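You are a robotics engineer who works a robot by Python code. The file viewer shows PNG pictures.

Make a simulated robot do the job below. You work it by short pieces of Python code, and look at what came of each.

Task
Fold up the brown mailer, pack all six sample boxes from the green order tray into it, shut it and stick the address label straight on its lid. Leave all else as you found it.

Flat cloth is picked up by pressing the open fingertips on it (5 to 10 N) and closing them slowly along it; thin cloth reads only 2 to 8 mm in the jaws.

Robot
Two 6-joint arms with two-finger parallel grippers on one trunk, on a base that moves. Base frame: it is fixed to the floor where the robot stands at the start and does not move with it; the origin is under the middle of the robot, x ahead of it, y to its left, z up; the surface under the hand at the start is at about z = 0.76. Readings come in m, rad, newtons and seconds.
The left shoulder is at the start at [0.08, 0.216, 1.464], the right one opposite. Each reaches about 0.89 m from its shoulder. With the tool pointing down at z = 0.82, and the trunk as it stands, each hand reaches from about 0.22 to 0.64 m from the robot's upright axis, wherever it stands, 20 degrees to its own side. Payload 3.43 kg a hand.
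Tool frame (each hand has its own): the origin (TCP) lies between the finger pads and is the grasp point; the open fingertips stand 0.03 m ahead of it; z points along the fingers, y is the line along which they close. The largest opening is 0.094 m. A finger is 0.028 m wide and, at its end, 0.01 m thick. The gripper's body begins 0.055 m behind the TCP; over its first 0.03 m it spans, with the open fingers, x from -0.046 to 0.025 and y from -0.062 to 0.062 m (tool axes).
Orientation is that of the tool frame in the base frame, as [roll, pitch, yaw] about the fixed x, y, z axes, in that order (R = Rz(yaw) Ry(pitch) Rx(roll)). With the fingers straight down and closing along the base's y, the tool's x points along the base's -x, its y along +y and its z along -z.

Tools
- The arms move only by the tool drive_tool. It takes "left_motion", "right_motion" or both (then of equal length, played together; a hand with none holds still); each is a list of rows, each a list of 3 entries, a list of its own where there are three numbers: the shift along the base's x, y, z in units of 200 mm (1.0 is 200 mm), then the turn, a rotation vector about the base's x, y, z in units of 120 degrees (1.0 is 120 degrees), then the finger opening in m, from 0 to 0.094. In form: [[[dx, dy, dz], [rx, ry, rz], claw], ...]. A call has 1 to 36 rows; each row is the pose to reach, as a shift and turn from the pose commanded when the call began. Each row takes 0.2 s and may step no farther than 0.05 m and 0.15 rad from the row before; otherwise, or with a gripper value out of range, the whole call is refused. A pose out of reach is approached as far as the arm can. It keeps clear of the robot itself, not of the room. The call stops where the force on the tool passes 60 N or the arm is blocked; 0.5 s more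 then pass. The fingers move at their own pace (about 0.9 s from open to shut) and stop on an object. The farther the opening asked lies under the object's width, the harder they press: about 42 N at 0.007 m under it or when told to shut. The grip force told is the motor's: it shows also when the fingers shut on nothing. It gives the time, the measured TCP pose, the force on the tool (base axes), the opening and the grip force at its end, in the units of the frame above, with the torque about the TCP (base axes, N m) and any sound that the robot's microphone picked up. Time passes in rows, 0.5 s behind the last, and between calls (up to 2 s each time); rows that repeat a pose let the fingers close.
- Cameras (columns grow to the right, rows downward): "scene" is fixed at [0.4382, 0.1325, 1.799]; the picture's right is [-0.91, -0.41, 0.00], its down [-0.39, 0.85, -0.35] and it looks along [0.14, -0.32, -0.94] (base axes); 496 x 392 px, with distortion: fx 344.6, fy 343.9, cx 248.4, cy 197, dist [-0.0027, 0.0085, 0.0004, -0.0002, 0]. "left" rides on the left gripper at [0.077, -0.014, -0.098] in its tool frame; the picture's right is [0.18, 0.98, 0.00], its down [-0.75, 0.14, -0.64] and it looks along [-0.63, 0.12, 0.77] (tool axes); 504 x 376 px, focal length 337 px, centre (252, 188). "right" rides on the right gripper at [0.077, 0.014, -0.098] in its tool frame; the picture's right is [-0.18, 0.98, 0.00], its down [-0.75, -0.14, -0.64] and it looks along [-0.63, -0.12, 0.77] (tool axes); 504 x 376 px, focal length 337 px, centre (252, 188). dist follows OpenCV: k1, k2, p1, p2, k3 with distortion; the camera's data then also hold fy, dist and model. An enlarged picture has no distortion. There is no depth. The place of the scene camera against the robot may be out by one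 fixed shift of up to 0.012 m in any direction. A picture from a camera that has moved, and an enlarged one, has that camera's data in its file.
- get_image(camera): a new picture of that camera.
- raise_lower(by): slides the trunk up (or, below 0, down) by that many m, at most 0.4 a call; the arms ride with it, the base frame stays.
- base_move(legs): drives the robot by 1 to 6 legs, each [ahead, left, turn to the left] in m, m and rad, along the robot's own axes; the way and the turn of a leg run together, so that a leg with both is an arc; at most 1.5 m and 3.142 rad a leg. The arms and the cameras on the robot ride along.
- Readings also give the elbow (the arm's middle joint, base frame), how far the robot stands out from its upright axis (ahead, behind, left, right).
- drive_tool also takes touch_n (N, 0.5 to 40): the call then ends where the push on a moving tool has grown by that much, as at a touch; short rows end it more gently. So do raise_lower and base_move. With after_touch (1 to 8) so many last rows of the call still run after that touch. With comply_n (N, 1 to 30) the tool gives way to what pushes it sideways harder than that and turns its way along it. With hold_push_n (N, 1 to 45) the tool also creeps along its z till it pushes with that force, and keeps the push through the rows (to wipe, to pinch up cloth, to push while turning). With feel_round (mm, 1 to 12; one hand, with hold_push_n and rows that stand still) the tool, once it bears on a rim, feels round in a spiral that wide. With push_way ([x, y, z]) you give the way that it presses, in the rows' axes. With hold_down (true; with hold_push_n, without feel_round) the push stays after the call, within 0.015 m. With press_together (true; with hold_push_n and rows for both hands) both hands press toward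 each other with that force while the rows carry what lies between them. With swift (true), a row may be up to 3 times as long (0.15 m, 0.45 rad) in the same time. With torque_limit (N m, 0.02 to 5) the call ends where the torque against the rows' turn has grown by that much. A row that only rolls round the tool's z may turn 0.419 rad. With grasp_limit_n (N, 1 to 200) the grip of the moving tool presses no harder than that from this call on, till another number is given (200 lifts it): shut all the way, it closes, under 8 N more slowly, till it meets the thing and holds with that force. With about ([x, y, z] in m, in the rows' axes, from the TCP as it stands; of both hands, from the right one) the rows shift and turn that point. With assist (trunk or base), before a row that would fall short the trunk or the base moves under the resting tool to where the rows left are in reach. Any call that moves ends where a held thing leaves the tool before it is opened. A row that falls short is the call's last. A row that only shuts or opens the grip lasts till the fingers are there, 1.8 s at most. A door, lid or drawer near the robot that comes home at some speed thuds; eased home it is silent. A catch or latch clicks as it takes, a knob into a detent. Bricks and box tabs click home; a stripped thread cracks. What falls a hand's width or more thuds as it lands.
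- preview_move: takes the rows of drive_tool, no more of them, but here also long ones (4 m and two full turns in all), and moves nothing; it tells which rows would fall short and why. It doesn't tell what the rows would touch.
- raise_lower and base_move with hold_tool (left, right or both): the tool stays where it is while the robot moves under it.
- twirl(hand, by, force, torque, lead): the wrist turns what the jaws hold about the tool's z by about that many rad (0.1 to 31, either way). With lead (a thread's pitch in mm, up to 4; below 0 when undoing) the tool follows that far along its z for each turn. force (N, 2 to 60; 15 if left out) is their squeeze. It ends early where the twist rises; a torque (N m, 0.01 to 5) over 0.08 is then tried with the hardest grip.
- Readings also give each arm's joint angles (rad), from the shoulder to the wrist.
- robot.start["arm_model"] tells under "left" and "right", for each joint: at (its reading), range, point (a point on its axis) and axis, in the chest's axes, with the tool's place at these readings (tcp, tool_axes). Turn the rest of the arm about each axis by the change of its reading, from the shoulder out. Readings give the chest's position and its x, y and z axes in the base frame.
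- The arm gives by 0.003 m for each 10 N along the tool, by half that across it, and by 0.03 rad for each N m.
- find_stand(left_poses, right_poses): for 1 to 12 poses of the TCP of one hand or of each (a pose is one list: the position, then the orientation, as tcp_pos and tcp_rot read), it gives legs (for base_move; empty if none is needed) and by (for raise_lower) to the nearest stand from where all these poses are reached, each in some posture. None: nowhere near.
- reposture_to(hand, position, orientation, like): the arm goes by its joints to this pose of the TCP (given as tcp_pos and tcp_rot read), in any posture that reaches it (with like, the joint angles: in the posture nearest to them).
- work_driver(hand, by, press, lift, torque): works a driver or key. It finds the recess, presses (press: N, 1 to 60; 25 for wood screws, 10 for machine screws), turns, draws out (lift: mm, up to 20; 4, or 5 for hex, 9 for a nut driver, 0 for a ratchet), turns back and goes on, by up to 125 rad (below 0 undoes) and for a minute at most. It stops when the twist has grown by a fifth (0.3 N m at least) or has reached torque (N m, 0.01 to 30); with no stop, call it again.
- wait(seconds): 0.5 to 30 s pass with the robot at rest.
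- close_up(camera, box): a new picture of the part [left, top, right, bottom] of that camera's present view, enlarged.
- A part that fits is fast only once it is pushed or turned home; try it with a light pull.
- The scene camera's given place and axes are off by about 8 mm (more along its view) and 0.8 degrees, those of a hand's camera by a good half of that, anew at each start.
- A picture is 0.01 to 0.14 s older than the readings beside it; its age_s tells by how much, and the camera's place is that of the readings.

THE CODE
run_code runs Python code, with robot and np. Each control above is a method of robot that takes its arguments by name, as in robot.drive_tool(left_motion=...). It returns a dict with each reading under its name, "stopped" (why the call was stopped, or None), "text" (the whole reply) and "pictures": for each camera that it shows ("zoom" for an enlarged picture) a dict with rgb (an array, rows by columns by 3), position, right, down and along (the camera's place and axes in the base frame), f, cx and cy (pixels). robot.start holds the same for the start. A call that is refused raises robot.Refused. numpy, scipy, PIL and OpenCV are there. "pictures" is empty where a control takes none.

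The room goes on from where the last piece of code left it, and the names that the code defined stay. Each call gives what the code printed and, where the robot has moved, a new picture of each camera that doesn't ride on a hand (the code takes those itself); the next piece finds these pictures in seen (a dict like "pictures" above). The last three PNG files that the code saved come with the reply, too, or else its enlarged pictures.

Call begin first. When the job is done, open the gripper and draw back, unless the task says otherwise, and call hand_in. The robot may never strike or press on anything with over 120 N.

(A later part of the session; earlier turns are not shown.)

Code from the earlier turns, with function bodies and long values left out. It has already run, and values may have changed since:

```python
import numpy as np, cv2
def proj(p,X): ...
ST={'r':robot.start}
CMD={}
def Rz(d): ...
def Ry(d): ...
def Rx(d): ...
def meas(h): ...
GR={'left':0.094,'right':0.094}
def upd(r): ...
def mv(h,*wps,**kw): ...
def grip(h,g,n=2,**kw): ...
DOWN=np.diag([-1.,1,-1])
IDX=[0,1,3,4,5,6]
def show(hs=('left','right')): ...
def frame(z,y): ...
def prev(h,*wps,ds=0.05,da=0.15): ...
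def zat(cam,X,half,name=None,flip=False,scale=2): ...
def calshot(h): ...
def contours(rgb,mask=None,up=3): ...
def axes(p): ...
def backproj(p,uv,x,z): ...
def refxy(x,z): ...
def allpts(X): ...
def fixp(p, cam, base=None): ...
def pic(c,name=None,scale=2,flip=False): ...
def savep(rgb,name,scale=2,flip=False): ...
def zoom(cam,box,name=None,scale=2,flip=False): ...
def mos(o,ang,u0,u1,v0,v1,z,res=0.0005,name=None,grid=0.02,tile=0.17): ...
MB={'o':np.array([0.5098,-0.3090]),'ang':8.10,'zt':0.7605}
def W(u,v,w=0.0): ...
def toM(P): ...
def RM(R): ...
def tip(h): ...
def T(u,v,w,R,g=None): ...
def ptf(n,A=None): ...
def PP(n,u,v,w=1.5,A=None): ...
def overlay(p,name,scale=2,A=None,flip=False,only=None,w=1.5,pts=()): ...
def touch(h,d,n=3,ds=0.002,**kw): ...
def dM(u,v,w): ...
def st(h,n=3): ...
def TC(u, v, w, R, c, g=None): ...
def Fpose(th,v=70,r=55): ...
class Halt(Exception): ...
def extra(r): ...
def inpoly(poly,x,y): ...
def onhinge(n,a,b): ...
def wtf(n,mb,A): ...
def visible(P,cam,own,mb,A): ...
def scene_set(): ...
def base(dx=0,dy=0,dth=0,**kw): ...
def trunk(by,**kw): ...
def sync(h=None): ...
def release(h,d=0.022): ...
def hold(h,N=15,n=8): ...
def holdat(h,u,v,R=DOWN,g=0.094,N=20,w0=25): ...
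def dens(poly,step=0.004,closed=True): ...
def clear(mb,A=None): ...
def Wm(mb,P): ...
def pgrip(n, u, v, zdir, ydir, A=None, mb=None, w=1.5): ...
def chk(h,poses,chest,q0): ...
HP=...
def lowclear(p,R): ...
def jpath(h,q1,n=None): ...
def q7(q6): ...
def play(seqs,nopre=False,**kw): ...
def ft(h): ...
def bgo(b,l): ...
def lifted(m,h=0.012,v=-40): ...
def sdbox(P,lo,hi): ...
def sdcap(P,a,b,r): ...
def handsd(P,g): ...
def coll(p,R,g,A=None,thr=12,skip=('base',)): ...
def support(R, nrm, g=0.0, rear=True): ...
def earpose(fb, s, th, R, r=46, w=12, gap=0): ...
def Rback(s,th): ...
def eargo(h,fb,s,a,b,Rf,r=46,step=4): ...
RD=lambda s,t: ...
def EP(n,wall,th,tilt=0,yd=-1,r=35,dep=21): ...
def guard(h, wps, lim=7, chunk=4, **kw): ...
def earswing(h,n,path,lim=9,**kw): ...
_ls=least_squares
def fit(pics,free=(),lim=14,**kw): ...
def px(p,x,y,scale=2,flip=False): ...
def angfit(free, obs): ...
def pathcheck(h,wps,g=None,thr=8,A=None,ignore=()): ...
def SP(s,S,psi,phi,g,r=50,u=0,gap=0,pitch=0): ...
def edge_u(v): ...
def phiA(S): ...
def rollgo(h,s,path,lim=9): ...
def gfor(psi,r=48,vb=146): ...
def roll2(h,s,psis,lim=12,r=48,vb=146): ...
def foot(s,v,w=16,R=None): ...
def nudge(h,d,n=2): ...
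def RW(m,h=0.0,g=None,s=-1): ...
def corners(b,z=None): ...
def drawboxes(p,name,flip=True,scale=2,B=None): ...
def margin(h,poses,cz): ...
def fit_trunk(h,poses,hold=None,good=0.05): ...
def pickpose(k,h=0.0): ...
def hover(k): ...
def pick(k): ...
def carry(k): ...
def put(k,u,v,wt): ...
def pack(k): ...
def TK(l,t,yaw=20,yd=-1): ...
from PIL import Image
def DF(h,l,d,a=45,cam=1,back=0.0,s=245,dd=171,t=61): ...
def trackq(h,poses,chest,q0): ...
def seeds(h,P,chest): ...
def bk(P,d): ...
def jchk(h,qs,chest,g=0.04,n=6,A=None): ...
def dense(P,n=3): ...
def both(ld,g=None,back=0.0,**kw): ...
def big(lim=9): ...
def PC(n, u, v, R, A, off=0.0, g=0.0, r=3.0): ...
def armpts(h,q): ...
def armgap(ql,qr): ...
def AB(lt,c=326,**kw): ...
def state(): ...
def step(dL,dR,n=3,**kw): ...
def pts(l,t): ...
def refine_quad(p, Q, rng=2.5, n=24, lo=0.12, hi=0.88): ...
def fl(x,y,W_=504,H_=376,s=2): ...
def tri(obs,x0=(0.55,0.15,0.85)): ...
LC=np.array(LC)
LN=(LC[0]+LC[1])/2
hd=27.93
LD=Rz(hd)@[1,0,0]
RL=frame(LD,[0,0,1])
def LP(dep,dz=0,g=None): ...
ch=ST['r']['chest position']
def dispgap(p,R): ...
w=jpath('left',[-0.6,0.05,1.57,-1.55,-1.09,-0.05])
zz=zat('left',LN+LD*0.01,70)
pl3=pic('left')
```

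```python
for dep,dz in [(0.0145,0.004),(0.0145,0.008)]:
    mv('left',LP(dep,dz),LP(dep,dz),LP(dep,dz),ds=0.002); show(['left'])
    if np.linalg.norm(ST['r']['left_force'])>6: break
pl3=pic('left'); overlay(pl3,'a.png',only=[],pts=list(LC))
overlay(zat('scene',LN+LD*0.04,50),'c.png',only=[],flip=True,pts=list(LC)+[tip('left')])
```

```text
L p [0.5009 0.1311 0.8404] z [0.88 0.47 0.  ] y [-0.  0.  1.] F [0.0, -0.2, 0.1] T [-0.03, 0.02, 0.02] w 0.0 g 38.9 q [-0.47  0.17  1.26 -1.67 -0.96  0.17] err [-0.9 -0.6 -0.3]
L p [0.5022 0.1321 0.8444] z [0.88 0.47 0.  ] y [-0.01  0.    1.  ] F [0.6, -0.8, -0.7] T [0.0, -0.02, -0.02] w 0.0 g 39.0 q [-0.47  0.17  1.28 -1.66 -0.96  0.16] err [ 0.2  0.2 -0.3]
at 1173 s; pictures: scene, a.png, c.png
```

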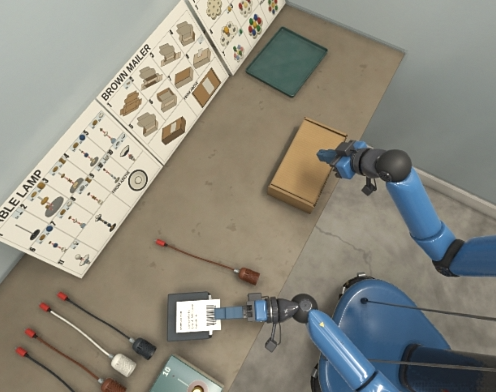

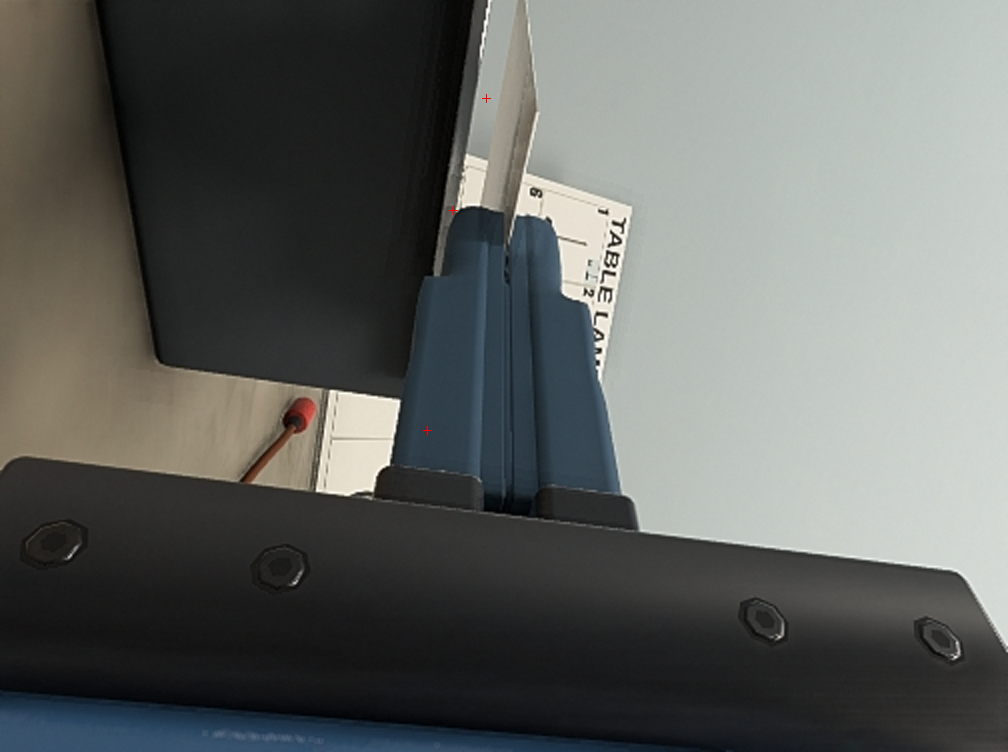

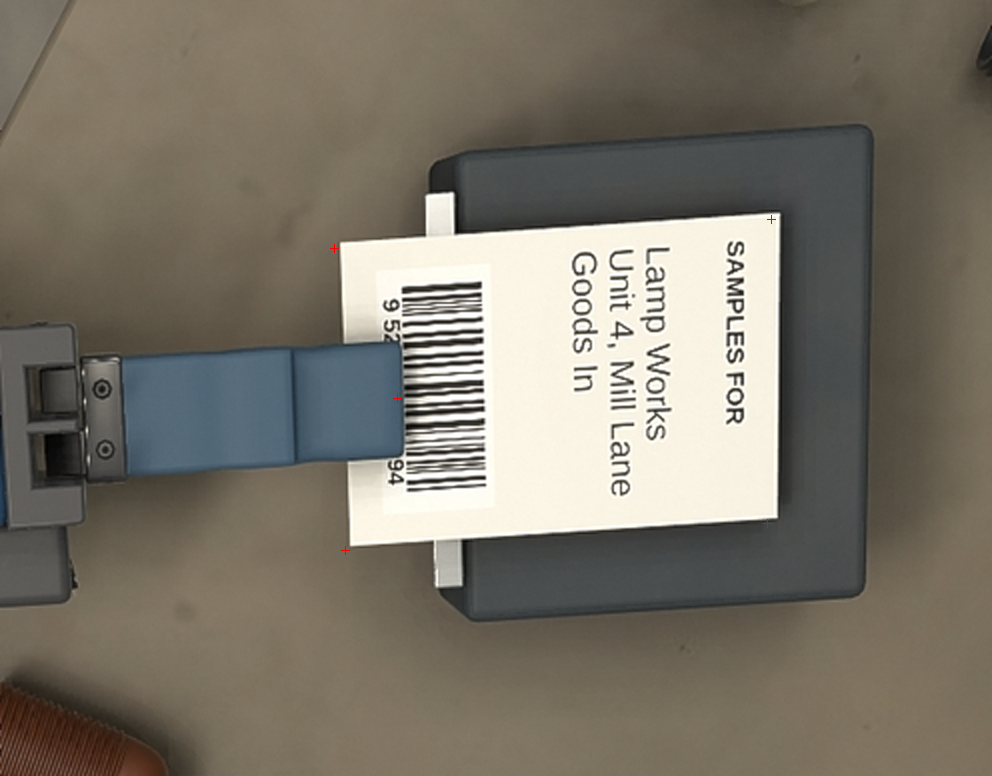

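```python
mv('left',LP(0.005,0.05),ds=0.008); mv('left',LP(-0.06,0.10),ds=0.015); show()
x,y,th=ST['r']['robot x, y, heading']
base(-0.15-x,-0.39-y,-th)
show()
overlay(zat('scene',tip('left')+CMD['left'][1][:,2]*0.04,60),'c.png',only=[],flip=True,pts=[tip('left')])
```

```text
L p [0.4365 0.0982 0.9389] z [0.88 0.47 0.  ] y [-0. -0.  1.] F [0.0, 0.2, 0.5] T [-0.01, -0.02, 0.01] w 0.0 g 39.2 q [-0.64  0.04  1.74 -1.48 -1.13 -0.23] err [0.3 1.  1.7]
R p [ 0.4184 -0.3533  0.9522] z [ 0.69 -0.21 -0.7 ] y [ 0.29  0.96 -0.  ] F [-0.3, -0.7, 0.4] T [-0.02, 0.04, -0.01] w 0.0002 g 0.0 q [ 0.3   0.09  2.2   0.   -1.48 -0.  ] err [ 0.2 -0.7  0.5]
base [-0.1528, -0.3787, -0.004] None []
L p [ 0.4079 -0.2928  0.9377] z [0.89 0.46 0.  ] y [-0. -0.  1.] F [0.5, -0.8, -0.2] T [-0.01, 0.01, -0.02] w 0.0 g 39.2 q [-0.64  0.04  1.74 -1.47 -1.13 -0.22] err [0. 0. 0.]
R p [ 0.3871 -0.7422  0.9513] z [ 0.69 -0.21 -0.69] y [0.3  0.95 0.  ] F [-0.2, -0.8, -0.1] T [0.0, 0.01, 0.05] w 0.0002 g 0.0 q [ 0.3   0.09  2.2   0.   -1.48 -0.  ] err [0. 0. 0.]
at 1179 s; pictures: scene, c.png
```

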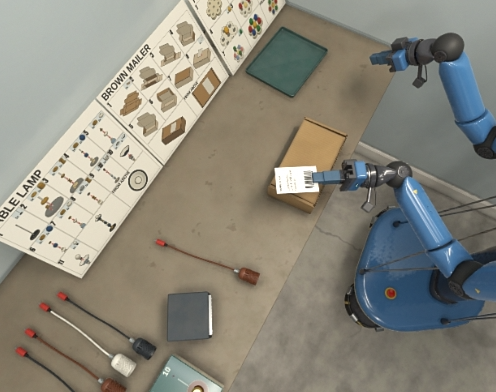

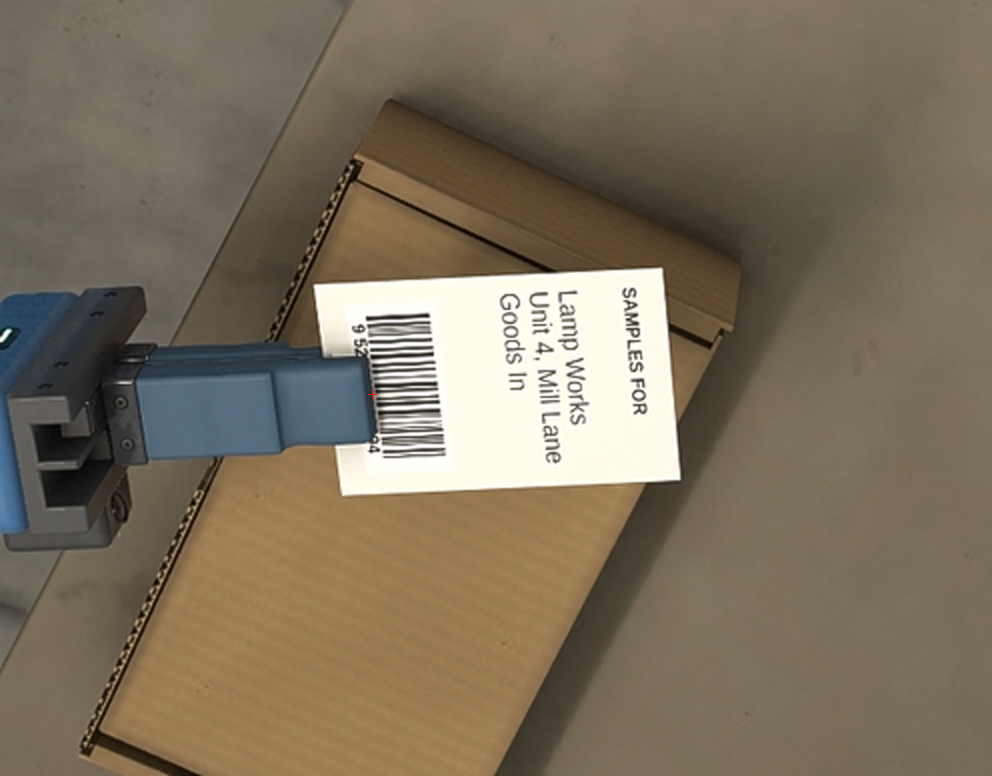

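```python
Hm=cv2.getPerspectiveTransform(np.float32([(643,710),(926,697),(880,843),(608,860)]),np.float32([(75.5,140.5),(75.5,-140.5),(-75.5,-140.5),(-75.5,140.5)]))
print('guide label',np.round(cv2.perspectiveTransform(np.float32([[(764,723),(839,720),(808,832),(733,836)]]),Hm)[0],1))
def LT(u,v,w,pitch,yaw=0,g=None):
    return T(u,v,w,Rz(yaw)@Ry(pitch)@frame([1,0,0],[0,0,1]),g)
c=ST['r']['chest position']
print(np.round(trackq('left',[LT(-43,-10,150,0)[:2],LT(-43,-10,110,10)[:2],LT(-43,-10,85,10)[:2],LT(-110,-10,95,10)[:2]],c,np.array(ST['r']['left_joint angles'])),2))
mv('left',LT(-43,-10,150,0),ds=0.02,da=0.08); show(['left'])
zs=zat('scene',W(0,0,71),70); overlay(zs,'a.png',only=['lid','TL','TR','F'],flip=True,w=0,scale=2.5)
```

```text
guide label [[ 57.1  17.6]
 [ 56.5 -57.8]
 [-58.6 -59.6]
 [-58.1  18.1]]
[[-0.7  -0.06  1.76 -1.41 -0.66 -0.21  0.  ]
 [-0.7  -0.05  1.75 -1.14 -0.71 -0.42  0.  ]
 [-0.7  -0.05  1.67 -1.23 -0.68 -0.3   0.  ]
 [-0.84 -0.19  1.84 -1.25 -0.82 -0.28  0.  ]]
L p [ 0.3916 -0.3915  0.9093] z [ 1.   -0.05 -0.  ] y [0. 0. 1.] F [0.0, 1.0, -0.2] T [0.04, -0.03, 0.0] w 0.0 g 39.0 q [-0.7  -0.06  1.76 -1.4  -0.66 -0.21] err [ 0.9  0.7 -0.4]
at 1181 s; pictures: scene, a.png
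```

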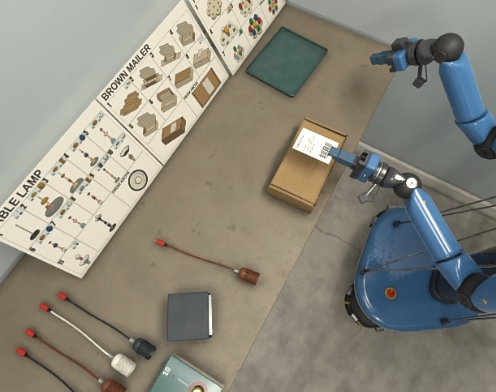

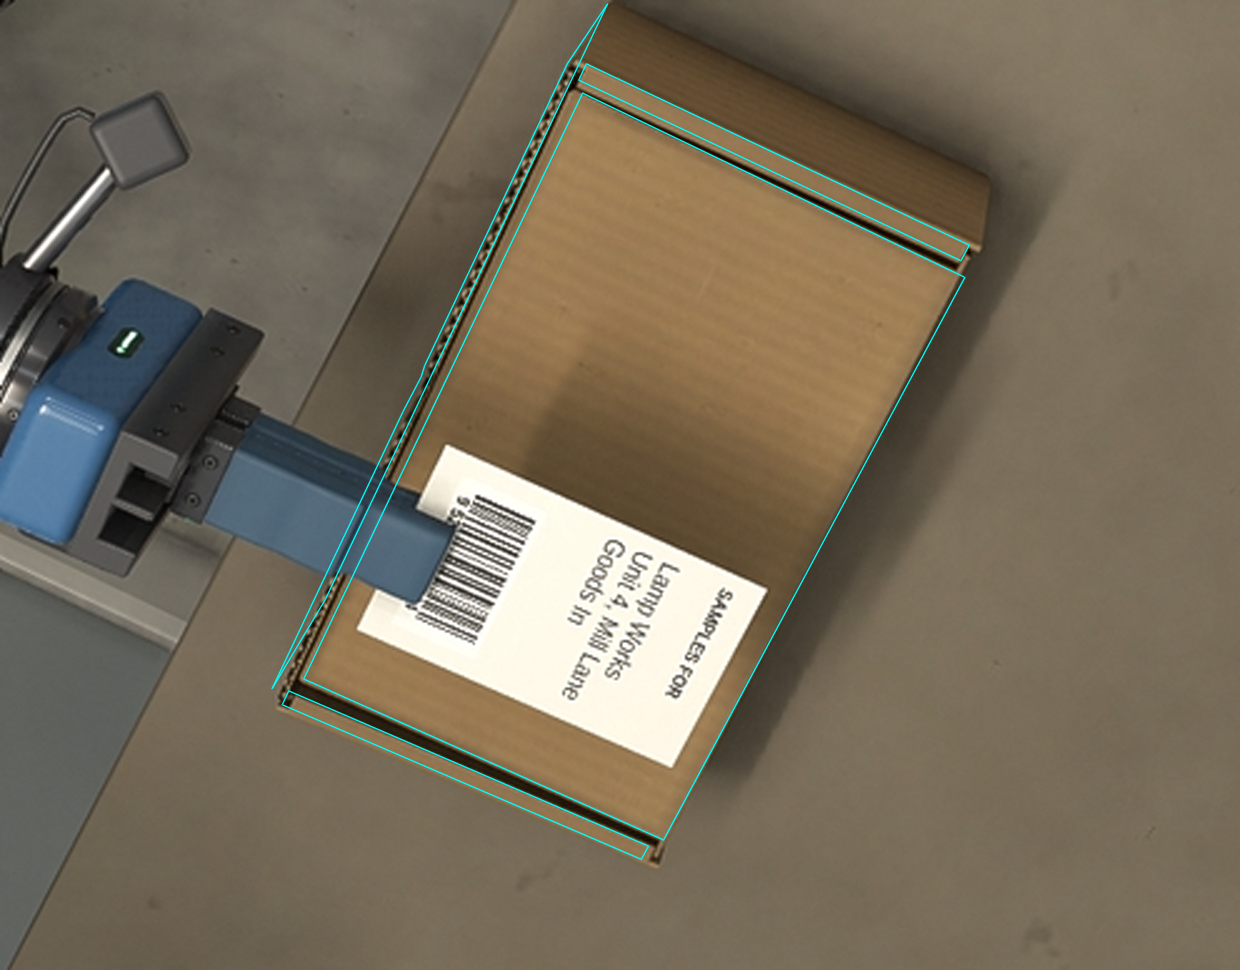

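```python
def rect(p,z,u0=-95,u1=95,v0=-155,v1=155,res=0.25):
    # top view in M axes at height z: rows = -u, columns = -v
    us=np.arange(u1,u0,-res); vs=np.arange(v1,v0,-res); V,U_=np.meshgrid(vs,us)
    P=np.stack([U_,V,0*U_],-1)@Rz(MB['ang']).T/1000+[MB['o'][0],MB['o'][1],z]; uv=proj(p,P).astype(np.float32)
    return cv2.remap(p['rgb'],uv[...,0],uv[...,1],cv2.INTER_CUBIC),us,vs
def edge(p,z,axis,pos,span,sgn,rng=4,ch=None):
    # straight edge near axis=pos, over span of the other axis; sgn +1: brighter toward +axis
    ts=np.linspace(*span,40); ss=np.arange(-rng,rng,0.1); G=p['rgb'].astype(np.float32); G=G.mean(2) if ch is None else G[...,ch]
    def sm(d):
        S,T_=np.meshgrid(pos+ss+d,ts); U_,V=(S,T_) if axis=='u' else (T_,S)
        P=np.stack([U_,V,0*U_],-1)@Rz(MB['ang']).T/1000+[MB['o'][0],MB['o'][1],z]; uv=proj(p,P).astype(np.float32)
        return cv2.remap(G,uv[...,0],uv[...,1],cv2.INTER_LINEAR,borderMode=cv2.BORDER_REPLICATE)
    g=sgn*(sm(0.7)-sm(-0.7)); e=pos+ss[g.argmax(1)]
    s=_ls(lambda x: x[0]+x[1]*ts-e,[np.median(e),0],loss='cauchy',f_scale=0.3); a=np.degrees(np.arctan(s.x[1]))*(1 if axis=='v' else -1)
    return round(s.x[0]+s.x[1]*np.mean(span),1),round(a,2),round(float(np.median(np.abs(s.fun))),2)
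def lidedges(p):
    print('left gap',edge(p,0.830,'v',131,(-60,60),+1),'right lid edge',edge(p,0.829,'v',-127.5,(-60,60),+1),'right wall',edge(p,0.831,'v',-132,(-60,60),-1),
          'back',edge(p,0.830,'u',75,(-120,120),-1,ch=0),'front',edge(p,0.829,'u',-73,(20,120),+1))
lidedges(zs)
zl=tip('left')[2]
print('label L',edge(zs,zl,'v',28,(-50,50),-1,8,2),'R',edge(zs,zl,'v',-48,(-50,50),1,8,2),'far',edge(zs,zl,'u',57,(-42,22),-1,8,2),'near',edge(zs,zl,'u',-57,(12,26),1,6,2), 'tip',np.round(toM(tip('left')),1))
Image.fromarray(rect(zs,0.831)[0]).save('a.png')
```

```text
left gap (np.float64(130.0), np.float64(0.54), 0.09) right lid edge (np.float64(-128.8), np.float64(-0.56), 0.15) right wall (np.float64(-132.5), np.float64(0.61), 0.16) back (np.float64(75.0), np.float64(0.51), 0.08) front (np.float64(-71.9), np.float64(0.62), 0.12)
label L (np.float64(29.6), np.float64(-0.11), 0.07) R (np.float64(-47.2), np.float64(-0.18), 0.08) far (np.float64(56.4), np.float64(-0.27), 0.06) near (np.float64(-58.0), np.float64(-0.17), 0.06) tip [-41.4  -8.7 149.3]
at 1181 s; pictures: a.png
```

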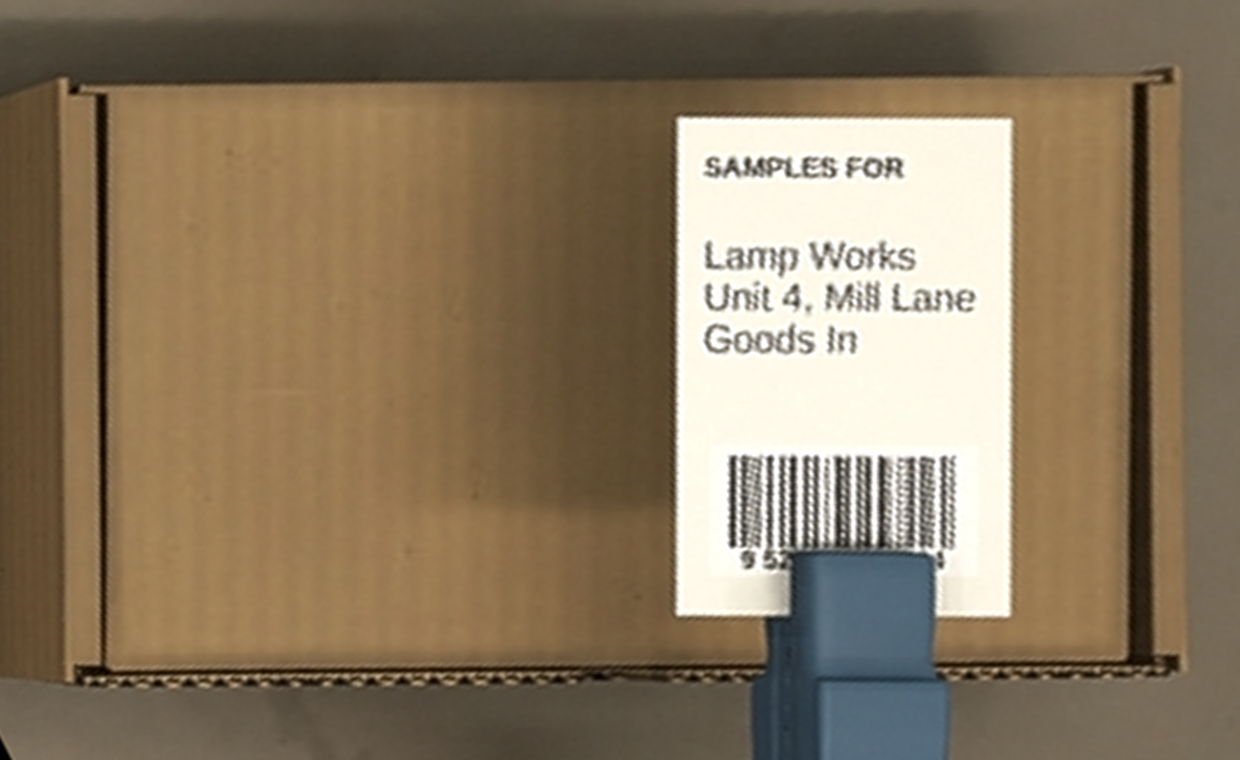

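```python
MB['o']=MB['o']+(Rz(MB['ang'])@[0.0015,-0.0012,0])[:2]; MB['ang']+=0.57
RP=Rz(90)@DOWN
c=ST['r']['chest position']
PR=[T(59,-20,w,RP,0.0) for w in (150,72)]
o=trackq('right',[p[:2] for p in PR],c,np.array([-0.16,0.74,0,1.13,0.1,-1.75,-1.27])); print(np.round(o,2))
mv('left',LT(-40,-20,120,8,0.17),ds=0.015,da=0.06); mv('left',LT(-40,-20,94,8,0.17),ds=0.008); show(['left'])
qc=np.array(ST['r']['right_joint angles'])[IDX]
RT=[[0.05,0.6,1.6,0.1,-1.8,-0.9],o[0,:6]]
jchk('right',[qc]+RT,c,g=0,n=4)
ql=np.array(ST['r']['left_joint angles'])
for q in RT+[o[1,:6]]: print(armgap(ql,np.insert(np.array(q),2,0)))
zs=zat('scene',W(0,0,71),70); lidedges(zs)
Image.fromarray(rect(zs,0.831)[0]).save('a.png')
pic('left','b.png')
```

```text
[[-0.3   0.91  0.98  0.   -1.9  -1.23  0.  ]
 [-0.3   0.88  0.81  0.   -1.68 -1.23  0.  ]]
L p [ 0.394  -0.4065  0.8579] z [ 0.99 -0.04 -0.14] y [ 0.14 -0.01  0.99] F [-0.7, 0.0, 0.0] T [0.03, 0.0, 0.01] w 0.0 g 39.3 q [-0.72 -0.02  1.64 -1.29 -0.71 -0.24] err [-0.2 -1.1 -0.2]
[ 0.431 -0.713  0.944] {} 0.149 [-0.76 -0.64]
[ 0.468 -0.681  0.943] {} 0.146 [-0.74 -0.62]
[ 0.499 -0.645  0.949] {} 0.151 [-0.73 -0.59]
[ 0.523 -0.606  0.962] {} 0.164 [-0.71 -0.56]
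[ 0.535 -0.558  0.952] {} 0.156 [-0.67 -0.51]
[ 0.538 -0.509  0.945] {} 0.15 [-0.62 -0.46]
[ 0.535 -0.459  0.941] {} 0.149 [-0.57 -0.41]
[ 0.523 -0.41   0.94 ] {} 0.15 [-0.51 -0.36]
[0.138 0.289 0.149 0.193]
[0.122 0.248 0.124 0.078]
[0.112 0.229 0.099 0.057]
left gap (np.float64(131.2), np.float64(-0.1), 0.07) right lid edge (np.float64(-127.7), np.float64(-1.13), 0.14) right wall (np.float64(-131.2), np.float64(0.01), 0.12) back (np.float64(73.5), np.float64(-0.01), 0.06) front (np.float64(-72.7), np.float64(0.03), 0.15)
at 1184 s; pictures: scene, a.png, b.png
```

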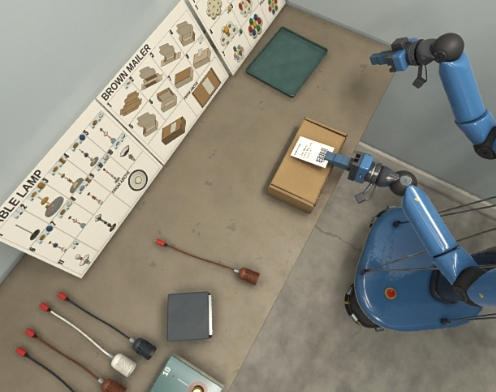

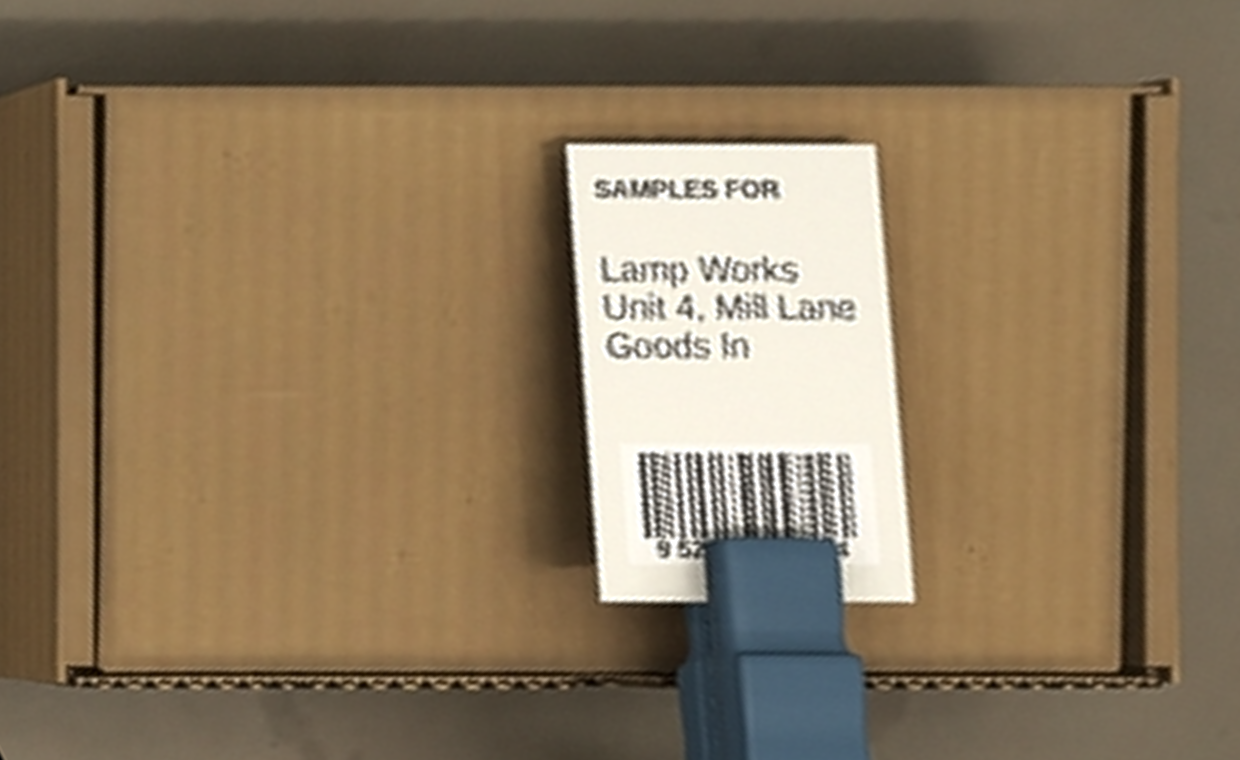

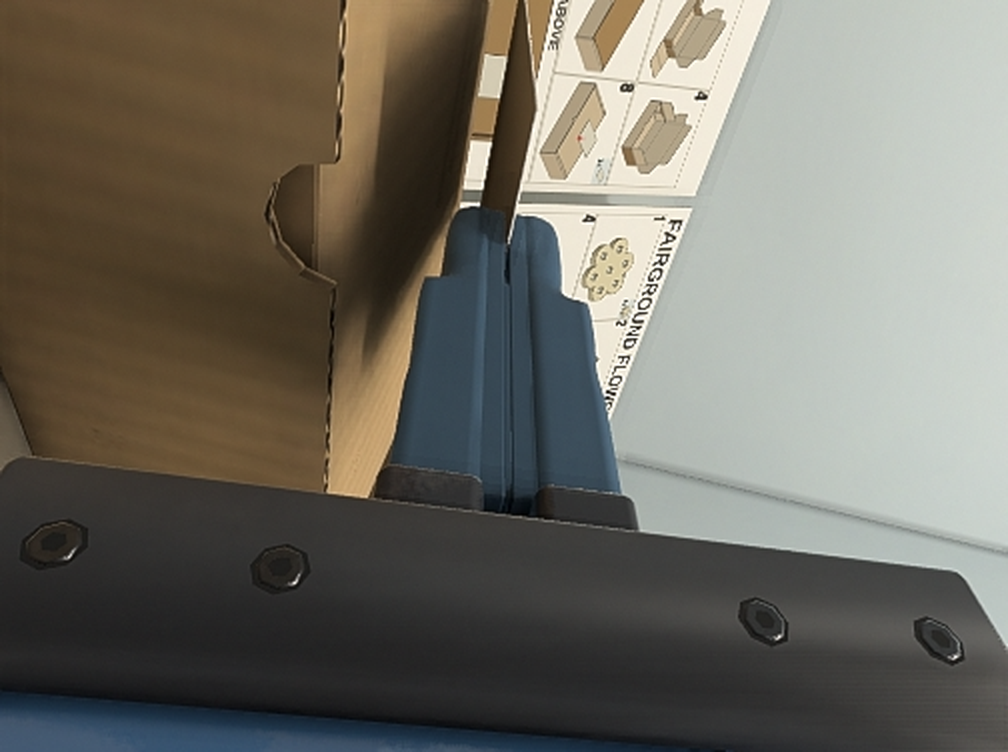

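```python
GR['right']=0.0
for q in RT: mv('right',*jpath('right',q))
mv('right',T(59,-20,110,RP,0.0),ds=0.012)
mv('left',LT(-40.5,-20,87,8,0.17),ds=0.003); show()
def labc():
    p,R=meas('left'); t=p+0.03*R[:,2]; return [t+R[:,2]*a/1000+R[:,0]*b/1000 for a,b in [(-15.5,38),(-15.5,-38),(98.6,-38),(98.6,38)]]
print(np.round([toM(x) for x in labc()],1))
pr=pic('right'); overlay(pr,'a.png',only=[],flip=True,pts=labc())
pl=zat('left',labc()[3],60); overlay(pl,'b.png',only=[],pts=labc())
```

```text
L p [ 0.395  -0.4049  0.8508] z [ 0.99 -0.04 -0.14] y [ 0.14 -0.    0.99] F [-0.8, 0.0, -0.4] T [-0.01, 0.0, 0.01] w 0.0 g 38.4 q [-0.72 -0.02  1.62 -1.32 -0.71 -0.21] err [ 1.   0.1 -0.3]
R p [ 0.5242 -0.4088  0.901 ] z [ 0. -0. -1.] y [-1.    0.04 -0.  ] F [-0.7, 1.1, 0.5] T [0.04, -0.01, 0.01] w 0.0002 g 0.0 q [-0.31  0.9   0.89  0.   -1.79 -1.22] err [1.  1.1 0.7]
[[-54.8  18.2  88.8]
 [-54.4 -57.8  88.8]
 [ 58.6 -57.2  73. ]
 [ 58.2  18.8  72.9]]
at 1192 s; pictures: scene, a.png, b.png
```

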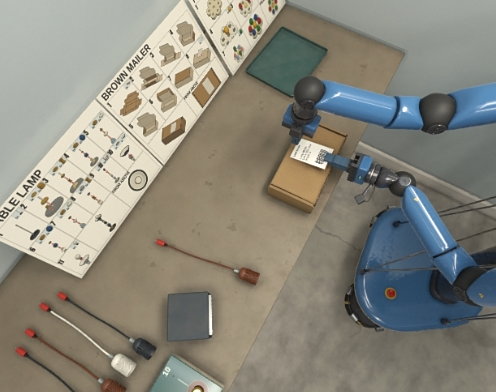

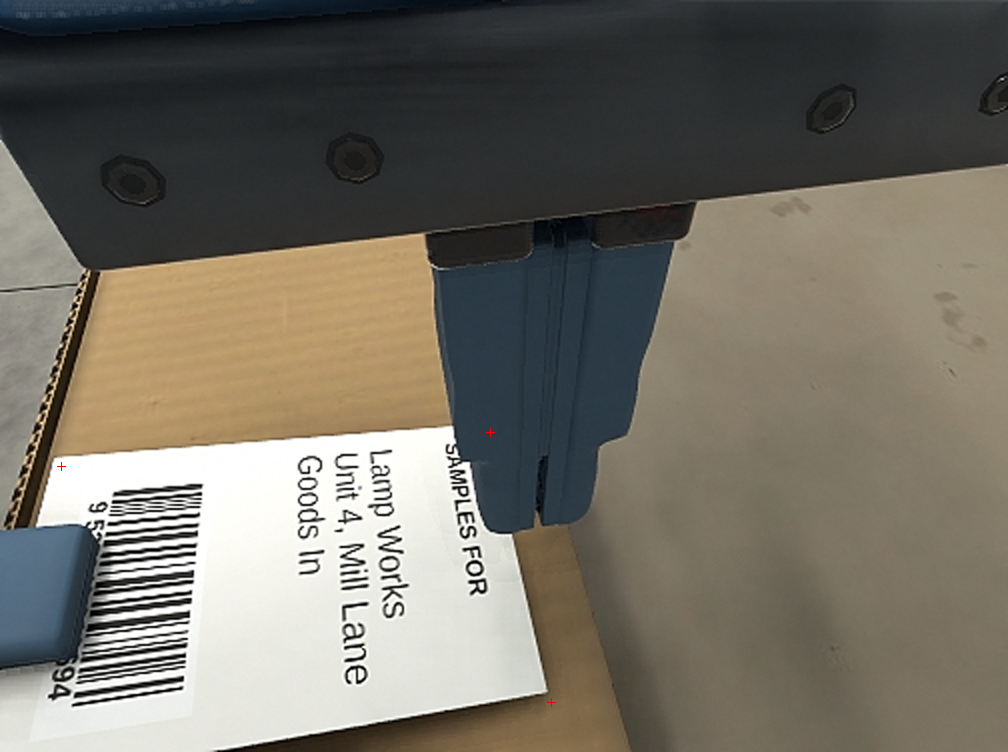

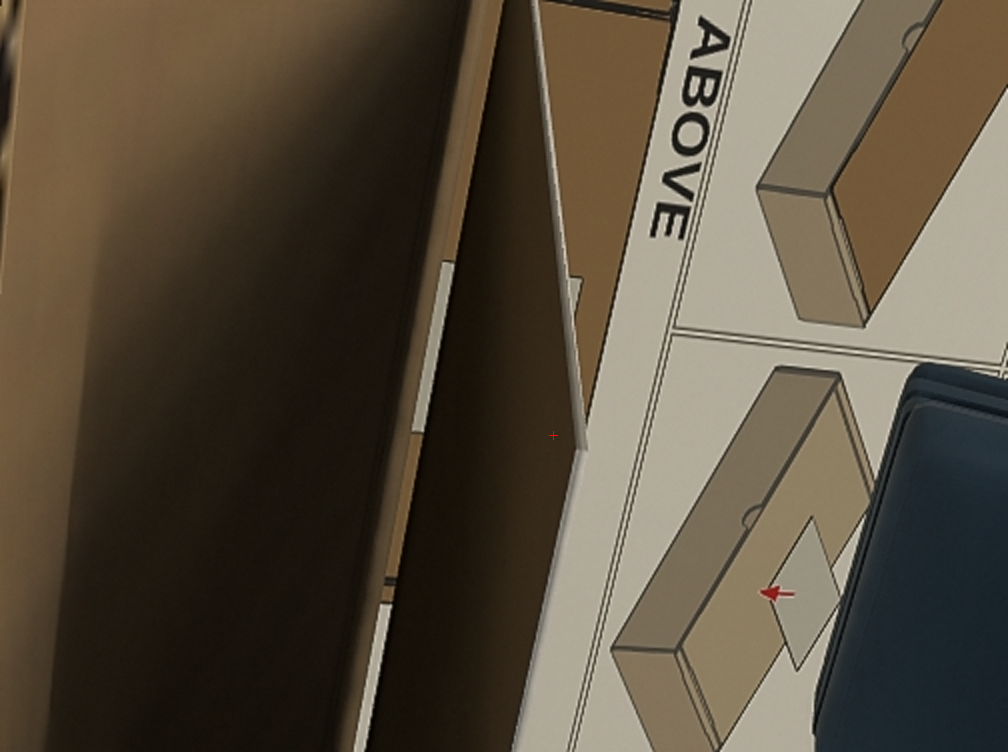

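```python
mv('left',LT(-41.5,-20,85,9.0,0.17),ds=0.001,da=0.01); show(['left'])
print(np.round([toM(x) for x in labc()],1))
pr=pic('right'); overlay(pr,'a.png',only=[],flip=True,pts=labc())
pl=zat('left',labc()[3],60); overlay(pl,'b.png',only=[],pts=labc())
zr=zat('right',labc()[2],50); overlay(zr,'c.png',only=[],flip=True,pts=labc())
```

```text
L p [ 0.3922 -0.4052  0.8511] z [ 0.99 -0.03 -0.16] y [ 0.16 -0.01  0.99] F [-0.3, 0.0, -0.4] T [0.02, -0.03, 0.01] w 0.0 g 39.0 q [-0.73 -0.02  1.63 -1.29 -0.73 -0.24] err [-0.5 -0.1  1.1]
[[-57.7  17.8  88.8]
 [-57.2 -58.2  88.8]
 [ 55.5 -57.5  71.1]
 [ 55.   18.5  71.1]]
at 1193 s; pictures: scene, a.png, b.png, c.png
```

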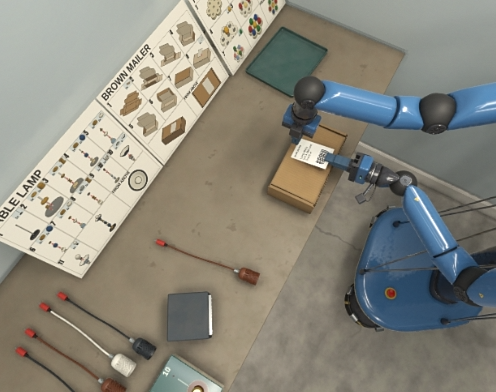

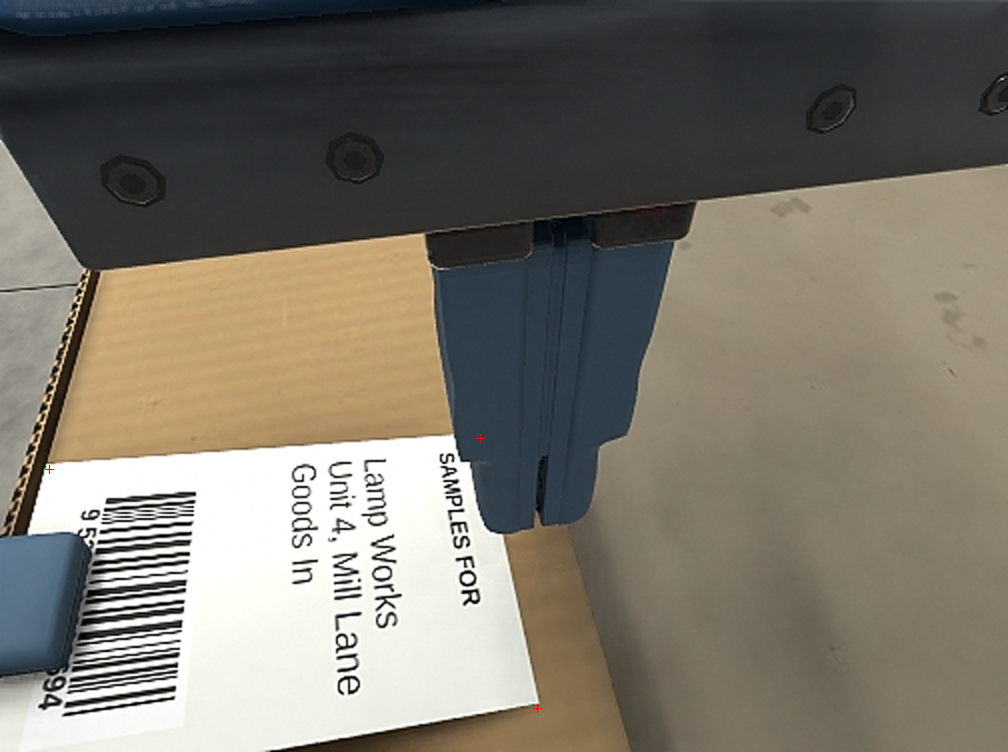

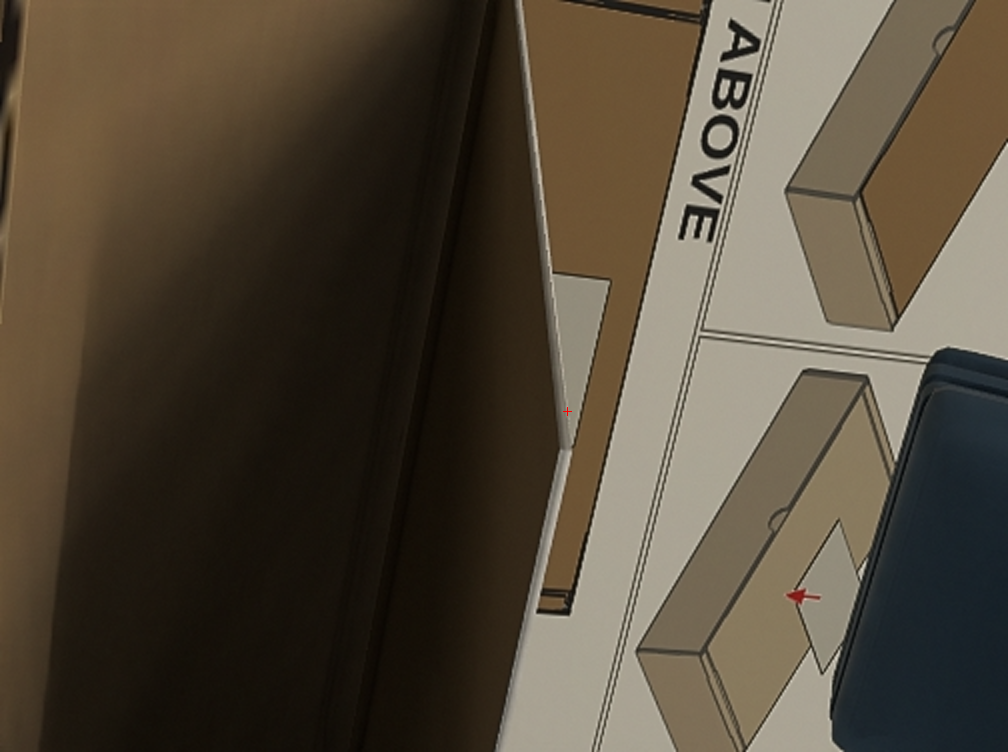

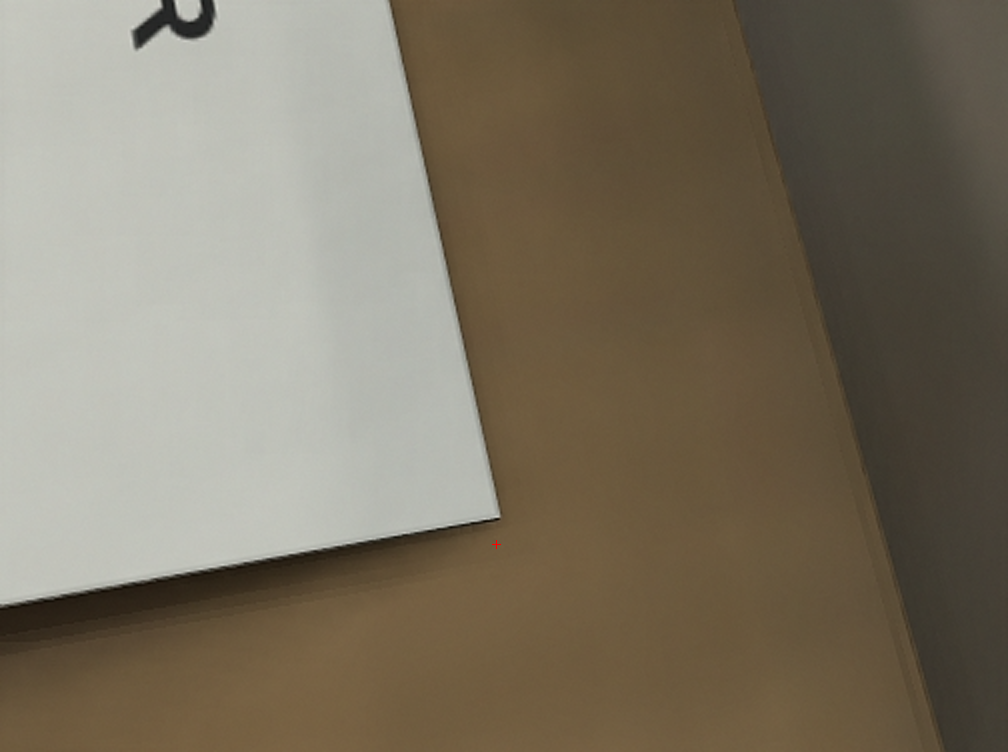

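```python
mv('right',T(56,-20,84,RP,0.0),ds=0.008); mv('right',T(56,-20,76,RP,0.0),ds=0.003); show(['right'])
def dn(h,d,n=1,m=4):
    p,R=CMD[h]; U=Rz(MB['ang']); d=U@np.array(d,float)/1000
    r=upd(robot.drive_tool(**{h+'_motion':[[list(d*min(k/n,1)/0.2),[0,0,0],GR[h]] for k in range(1,n+m)]})); CMD[h]=(p+d,R)
    print(h[0],np.round(toM(tip(h)),1),'FL',np.round(np.array(r['left_force'])@U,1),'FR',np.round(np.array(r['right_force'])@U,1),extra(r),r['stopped']); return r
for i in range(8):
    r=dn('right',[0,0,-0.8])
    if r['right_force'][2]>2.0: break
print(r['text'])
pr=pic('right'); overlay(pr,'a.png',only=[],flip=True,pts=labc())
pl=pic('left'); overlay(pl,'b.png',only=[],pts=labc())
```

```text
R p [ 0.5202 -0.4103  0.8654] z [ 0. -0. -1.] y [-1.    0.04 -0.  ] F [0.8, -0.1, -0.7] T [0.0, -0.01, -0.02] w 0.0002 g 0.1 q [-0.31  0.87  0.83  0.   -1.7  -1.22] err [ 0.3 -0.1 -0.5]
r [ 56.4 -20.1  75.4] FL [-0.3 -0.9  0.1] FR [-0.4 -0.6  0.5] [] None
r [ 57.7 -19.4  75.5] FL [0.4 0.2 0.4] FR [ 0.1 -0.1 -0.1] [] None
r [ 55.8 -20.9  73. ] FL [ 0.1 -0.3  0.6] FR [ 0.1  0.6 -0.6] [] None
r [ 55.2 -20.1  73.1] FL [0.5 0.9 0. ] FR [ 0.3  0.2 -0.7] [] None
r [ 55.3 -20.   72.7] FL [ 0.5  0.  -0.2] FR [-1.2  0.3  2.5] [] None
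time: 1199.3
left_tcp_pos: [0.3923, -0.4051, 0.8509]
left_tcp_rot: [1.727, 0.001, 1.536]
left_force: [0.5, 0.0, -0.2]
left_mean force: [0.6, -0.14, -0.15]
left_ft_torque: [-0.03, 0.02, -0.03]
left_gripper_width: 0.0
left_grasp_force: 39.0
left_joint angles: [-0.728, -0.016, 0.0, 1.625, -1.288, -0.724, -0.241]
left_elbow: [-0.0454, -0.1878, 0.9081]
right_tcp_pos: [0.5192, -0.4101, 0.8627]
right_tcp_rot: [-3.141, 0.0, -1.613]
right_force: [-1.2, 0.3, 2.5]
right_mean force: [-0.47, -0.08, 2.11]
right_ft_torque: [0.03, 0.04, 0.0]
right_gripper_width: 0.0003
right_grasp_force: 0.0
right_joint angles: [-0.309, 0.873, 0.0, 0.819, 0.0, -1.691, -1.222]
right_elbow: [0.2143, -0.5053, 1.0649]
right joints allow a turn about the tool's z of: [4.189, -1.745]
trunk travel left (down, up): [-0.602, 0.238]
robot x, y, heading: [-0.1528, -0.3786, -0.004]
stands out: [0.721, 0.37, 0.362, 0.353]
chest position: [-0.1505, -0.3806, 1.2713]
chest axes: [[1.0, -0.0044, 0.0], [0.0044, 1.0, 0.0], [0.0, 0.0, 1.0]]
stops so far: 1, the hardest at 70 N
at 1199 s; pictures: scene, a.png, b.png
```

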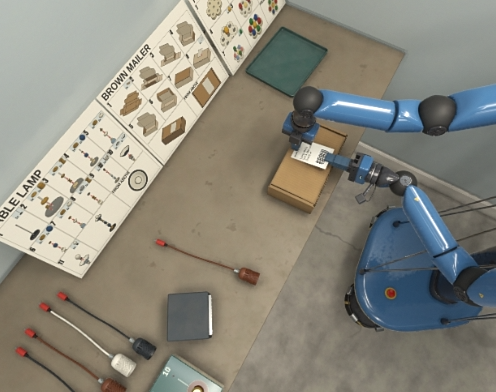

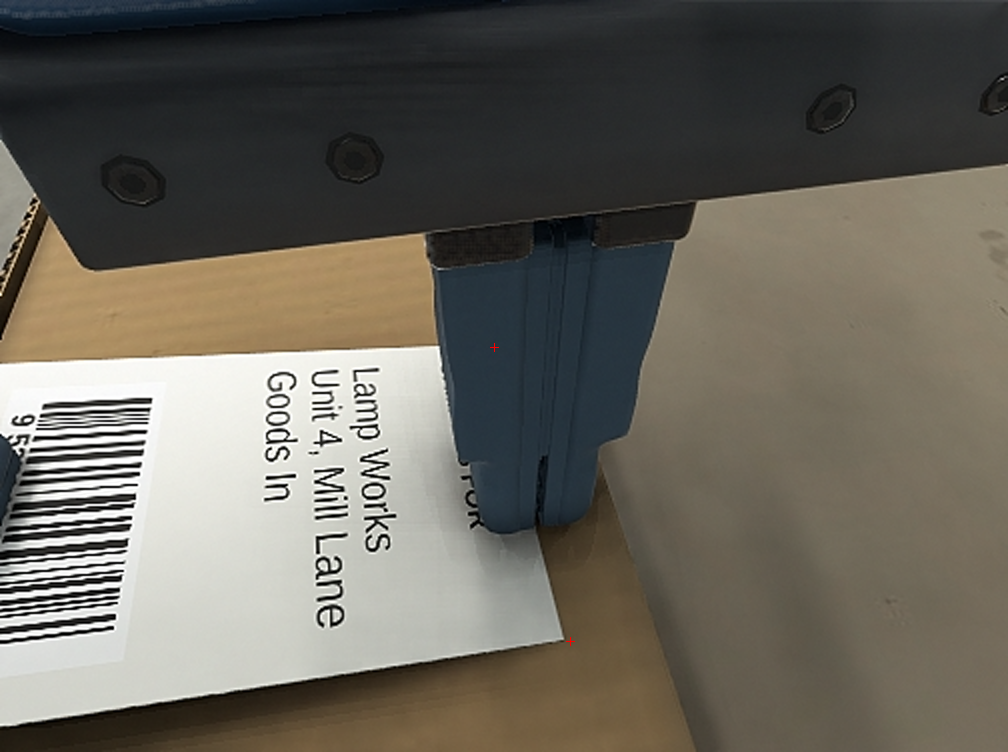

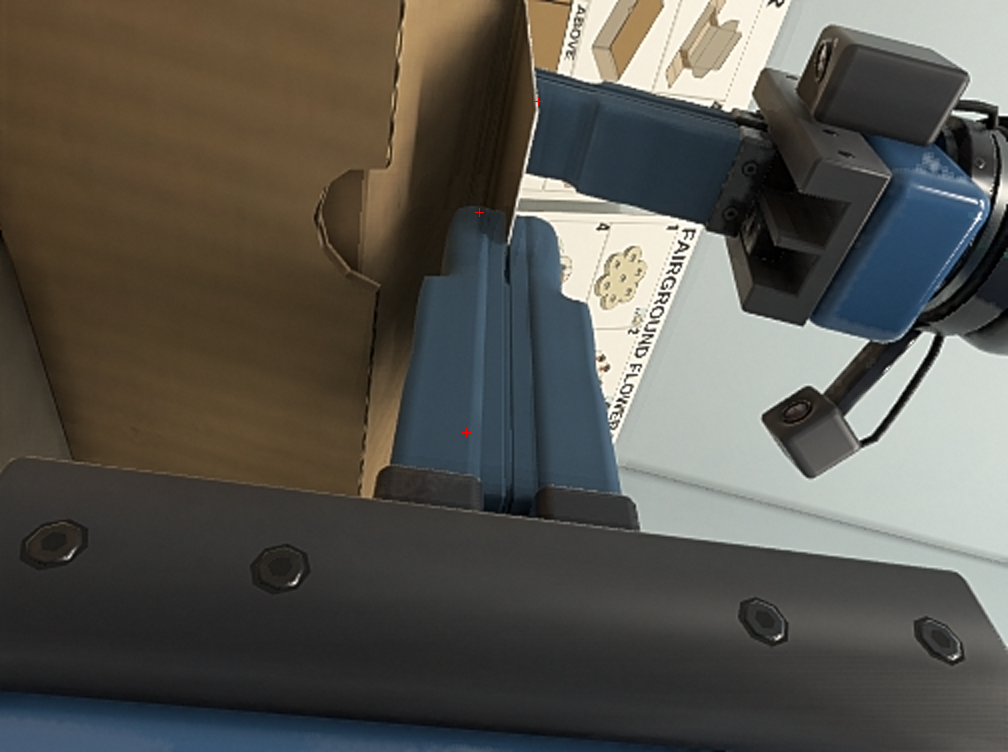

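```python
dn('right',[0,0,-0.3])
grip('left',0.006,3); show()
dn('left',[-8,0,0],n=5)
pr=pic('right'); overlay(pr,'a.png',only=[],flip=True)
pl=pic('left'); overlay(pl,'b.png',only=[])
```

```text
r [ 55.3 -20.   72.7] FL [0.4 0.3 0.7] FR [-0.4  0.3  2.5] [] None
L p [ 0.3924 -0.4049  0.8497] z [ 0.99 -0.03 -0.16] y [ 0.16 -0.    0.99] F [0.6, 0.5, 0.6] T [0.01, 0.0, 0.0] w 0.0058 g 0.4 q [-0.73 -0.02  1.62 -1.29 -0.72 -0.24] err [-0.3  0.1 -0.2]
R p [ 0.5206 -0.4097  0.8614] z [ 0. -0. -1.] y [-1.    0.04 -0.  ] F [-0.8, 1.2, 1.5] T [0.02, 0.04, -0.01] w 0.0002 g 0.2 q [-0.31  0.87  0.82  0.   -1.69 -1.22] err [ 0.7  0.5 -0.2]
l [-50.6 -21.6  85.5] FL [ 0.1 -0.1  0.7] FR [-1.3  0.8  0.8] [] None
at 1203 s; pictures: scene, a.png, b.png
```

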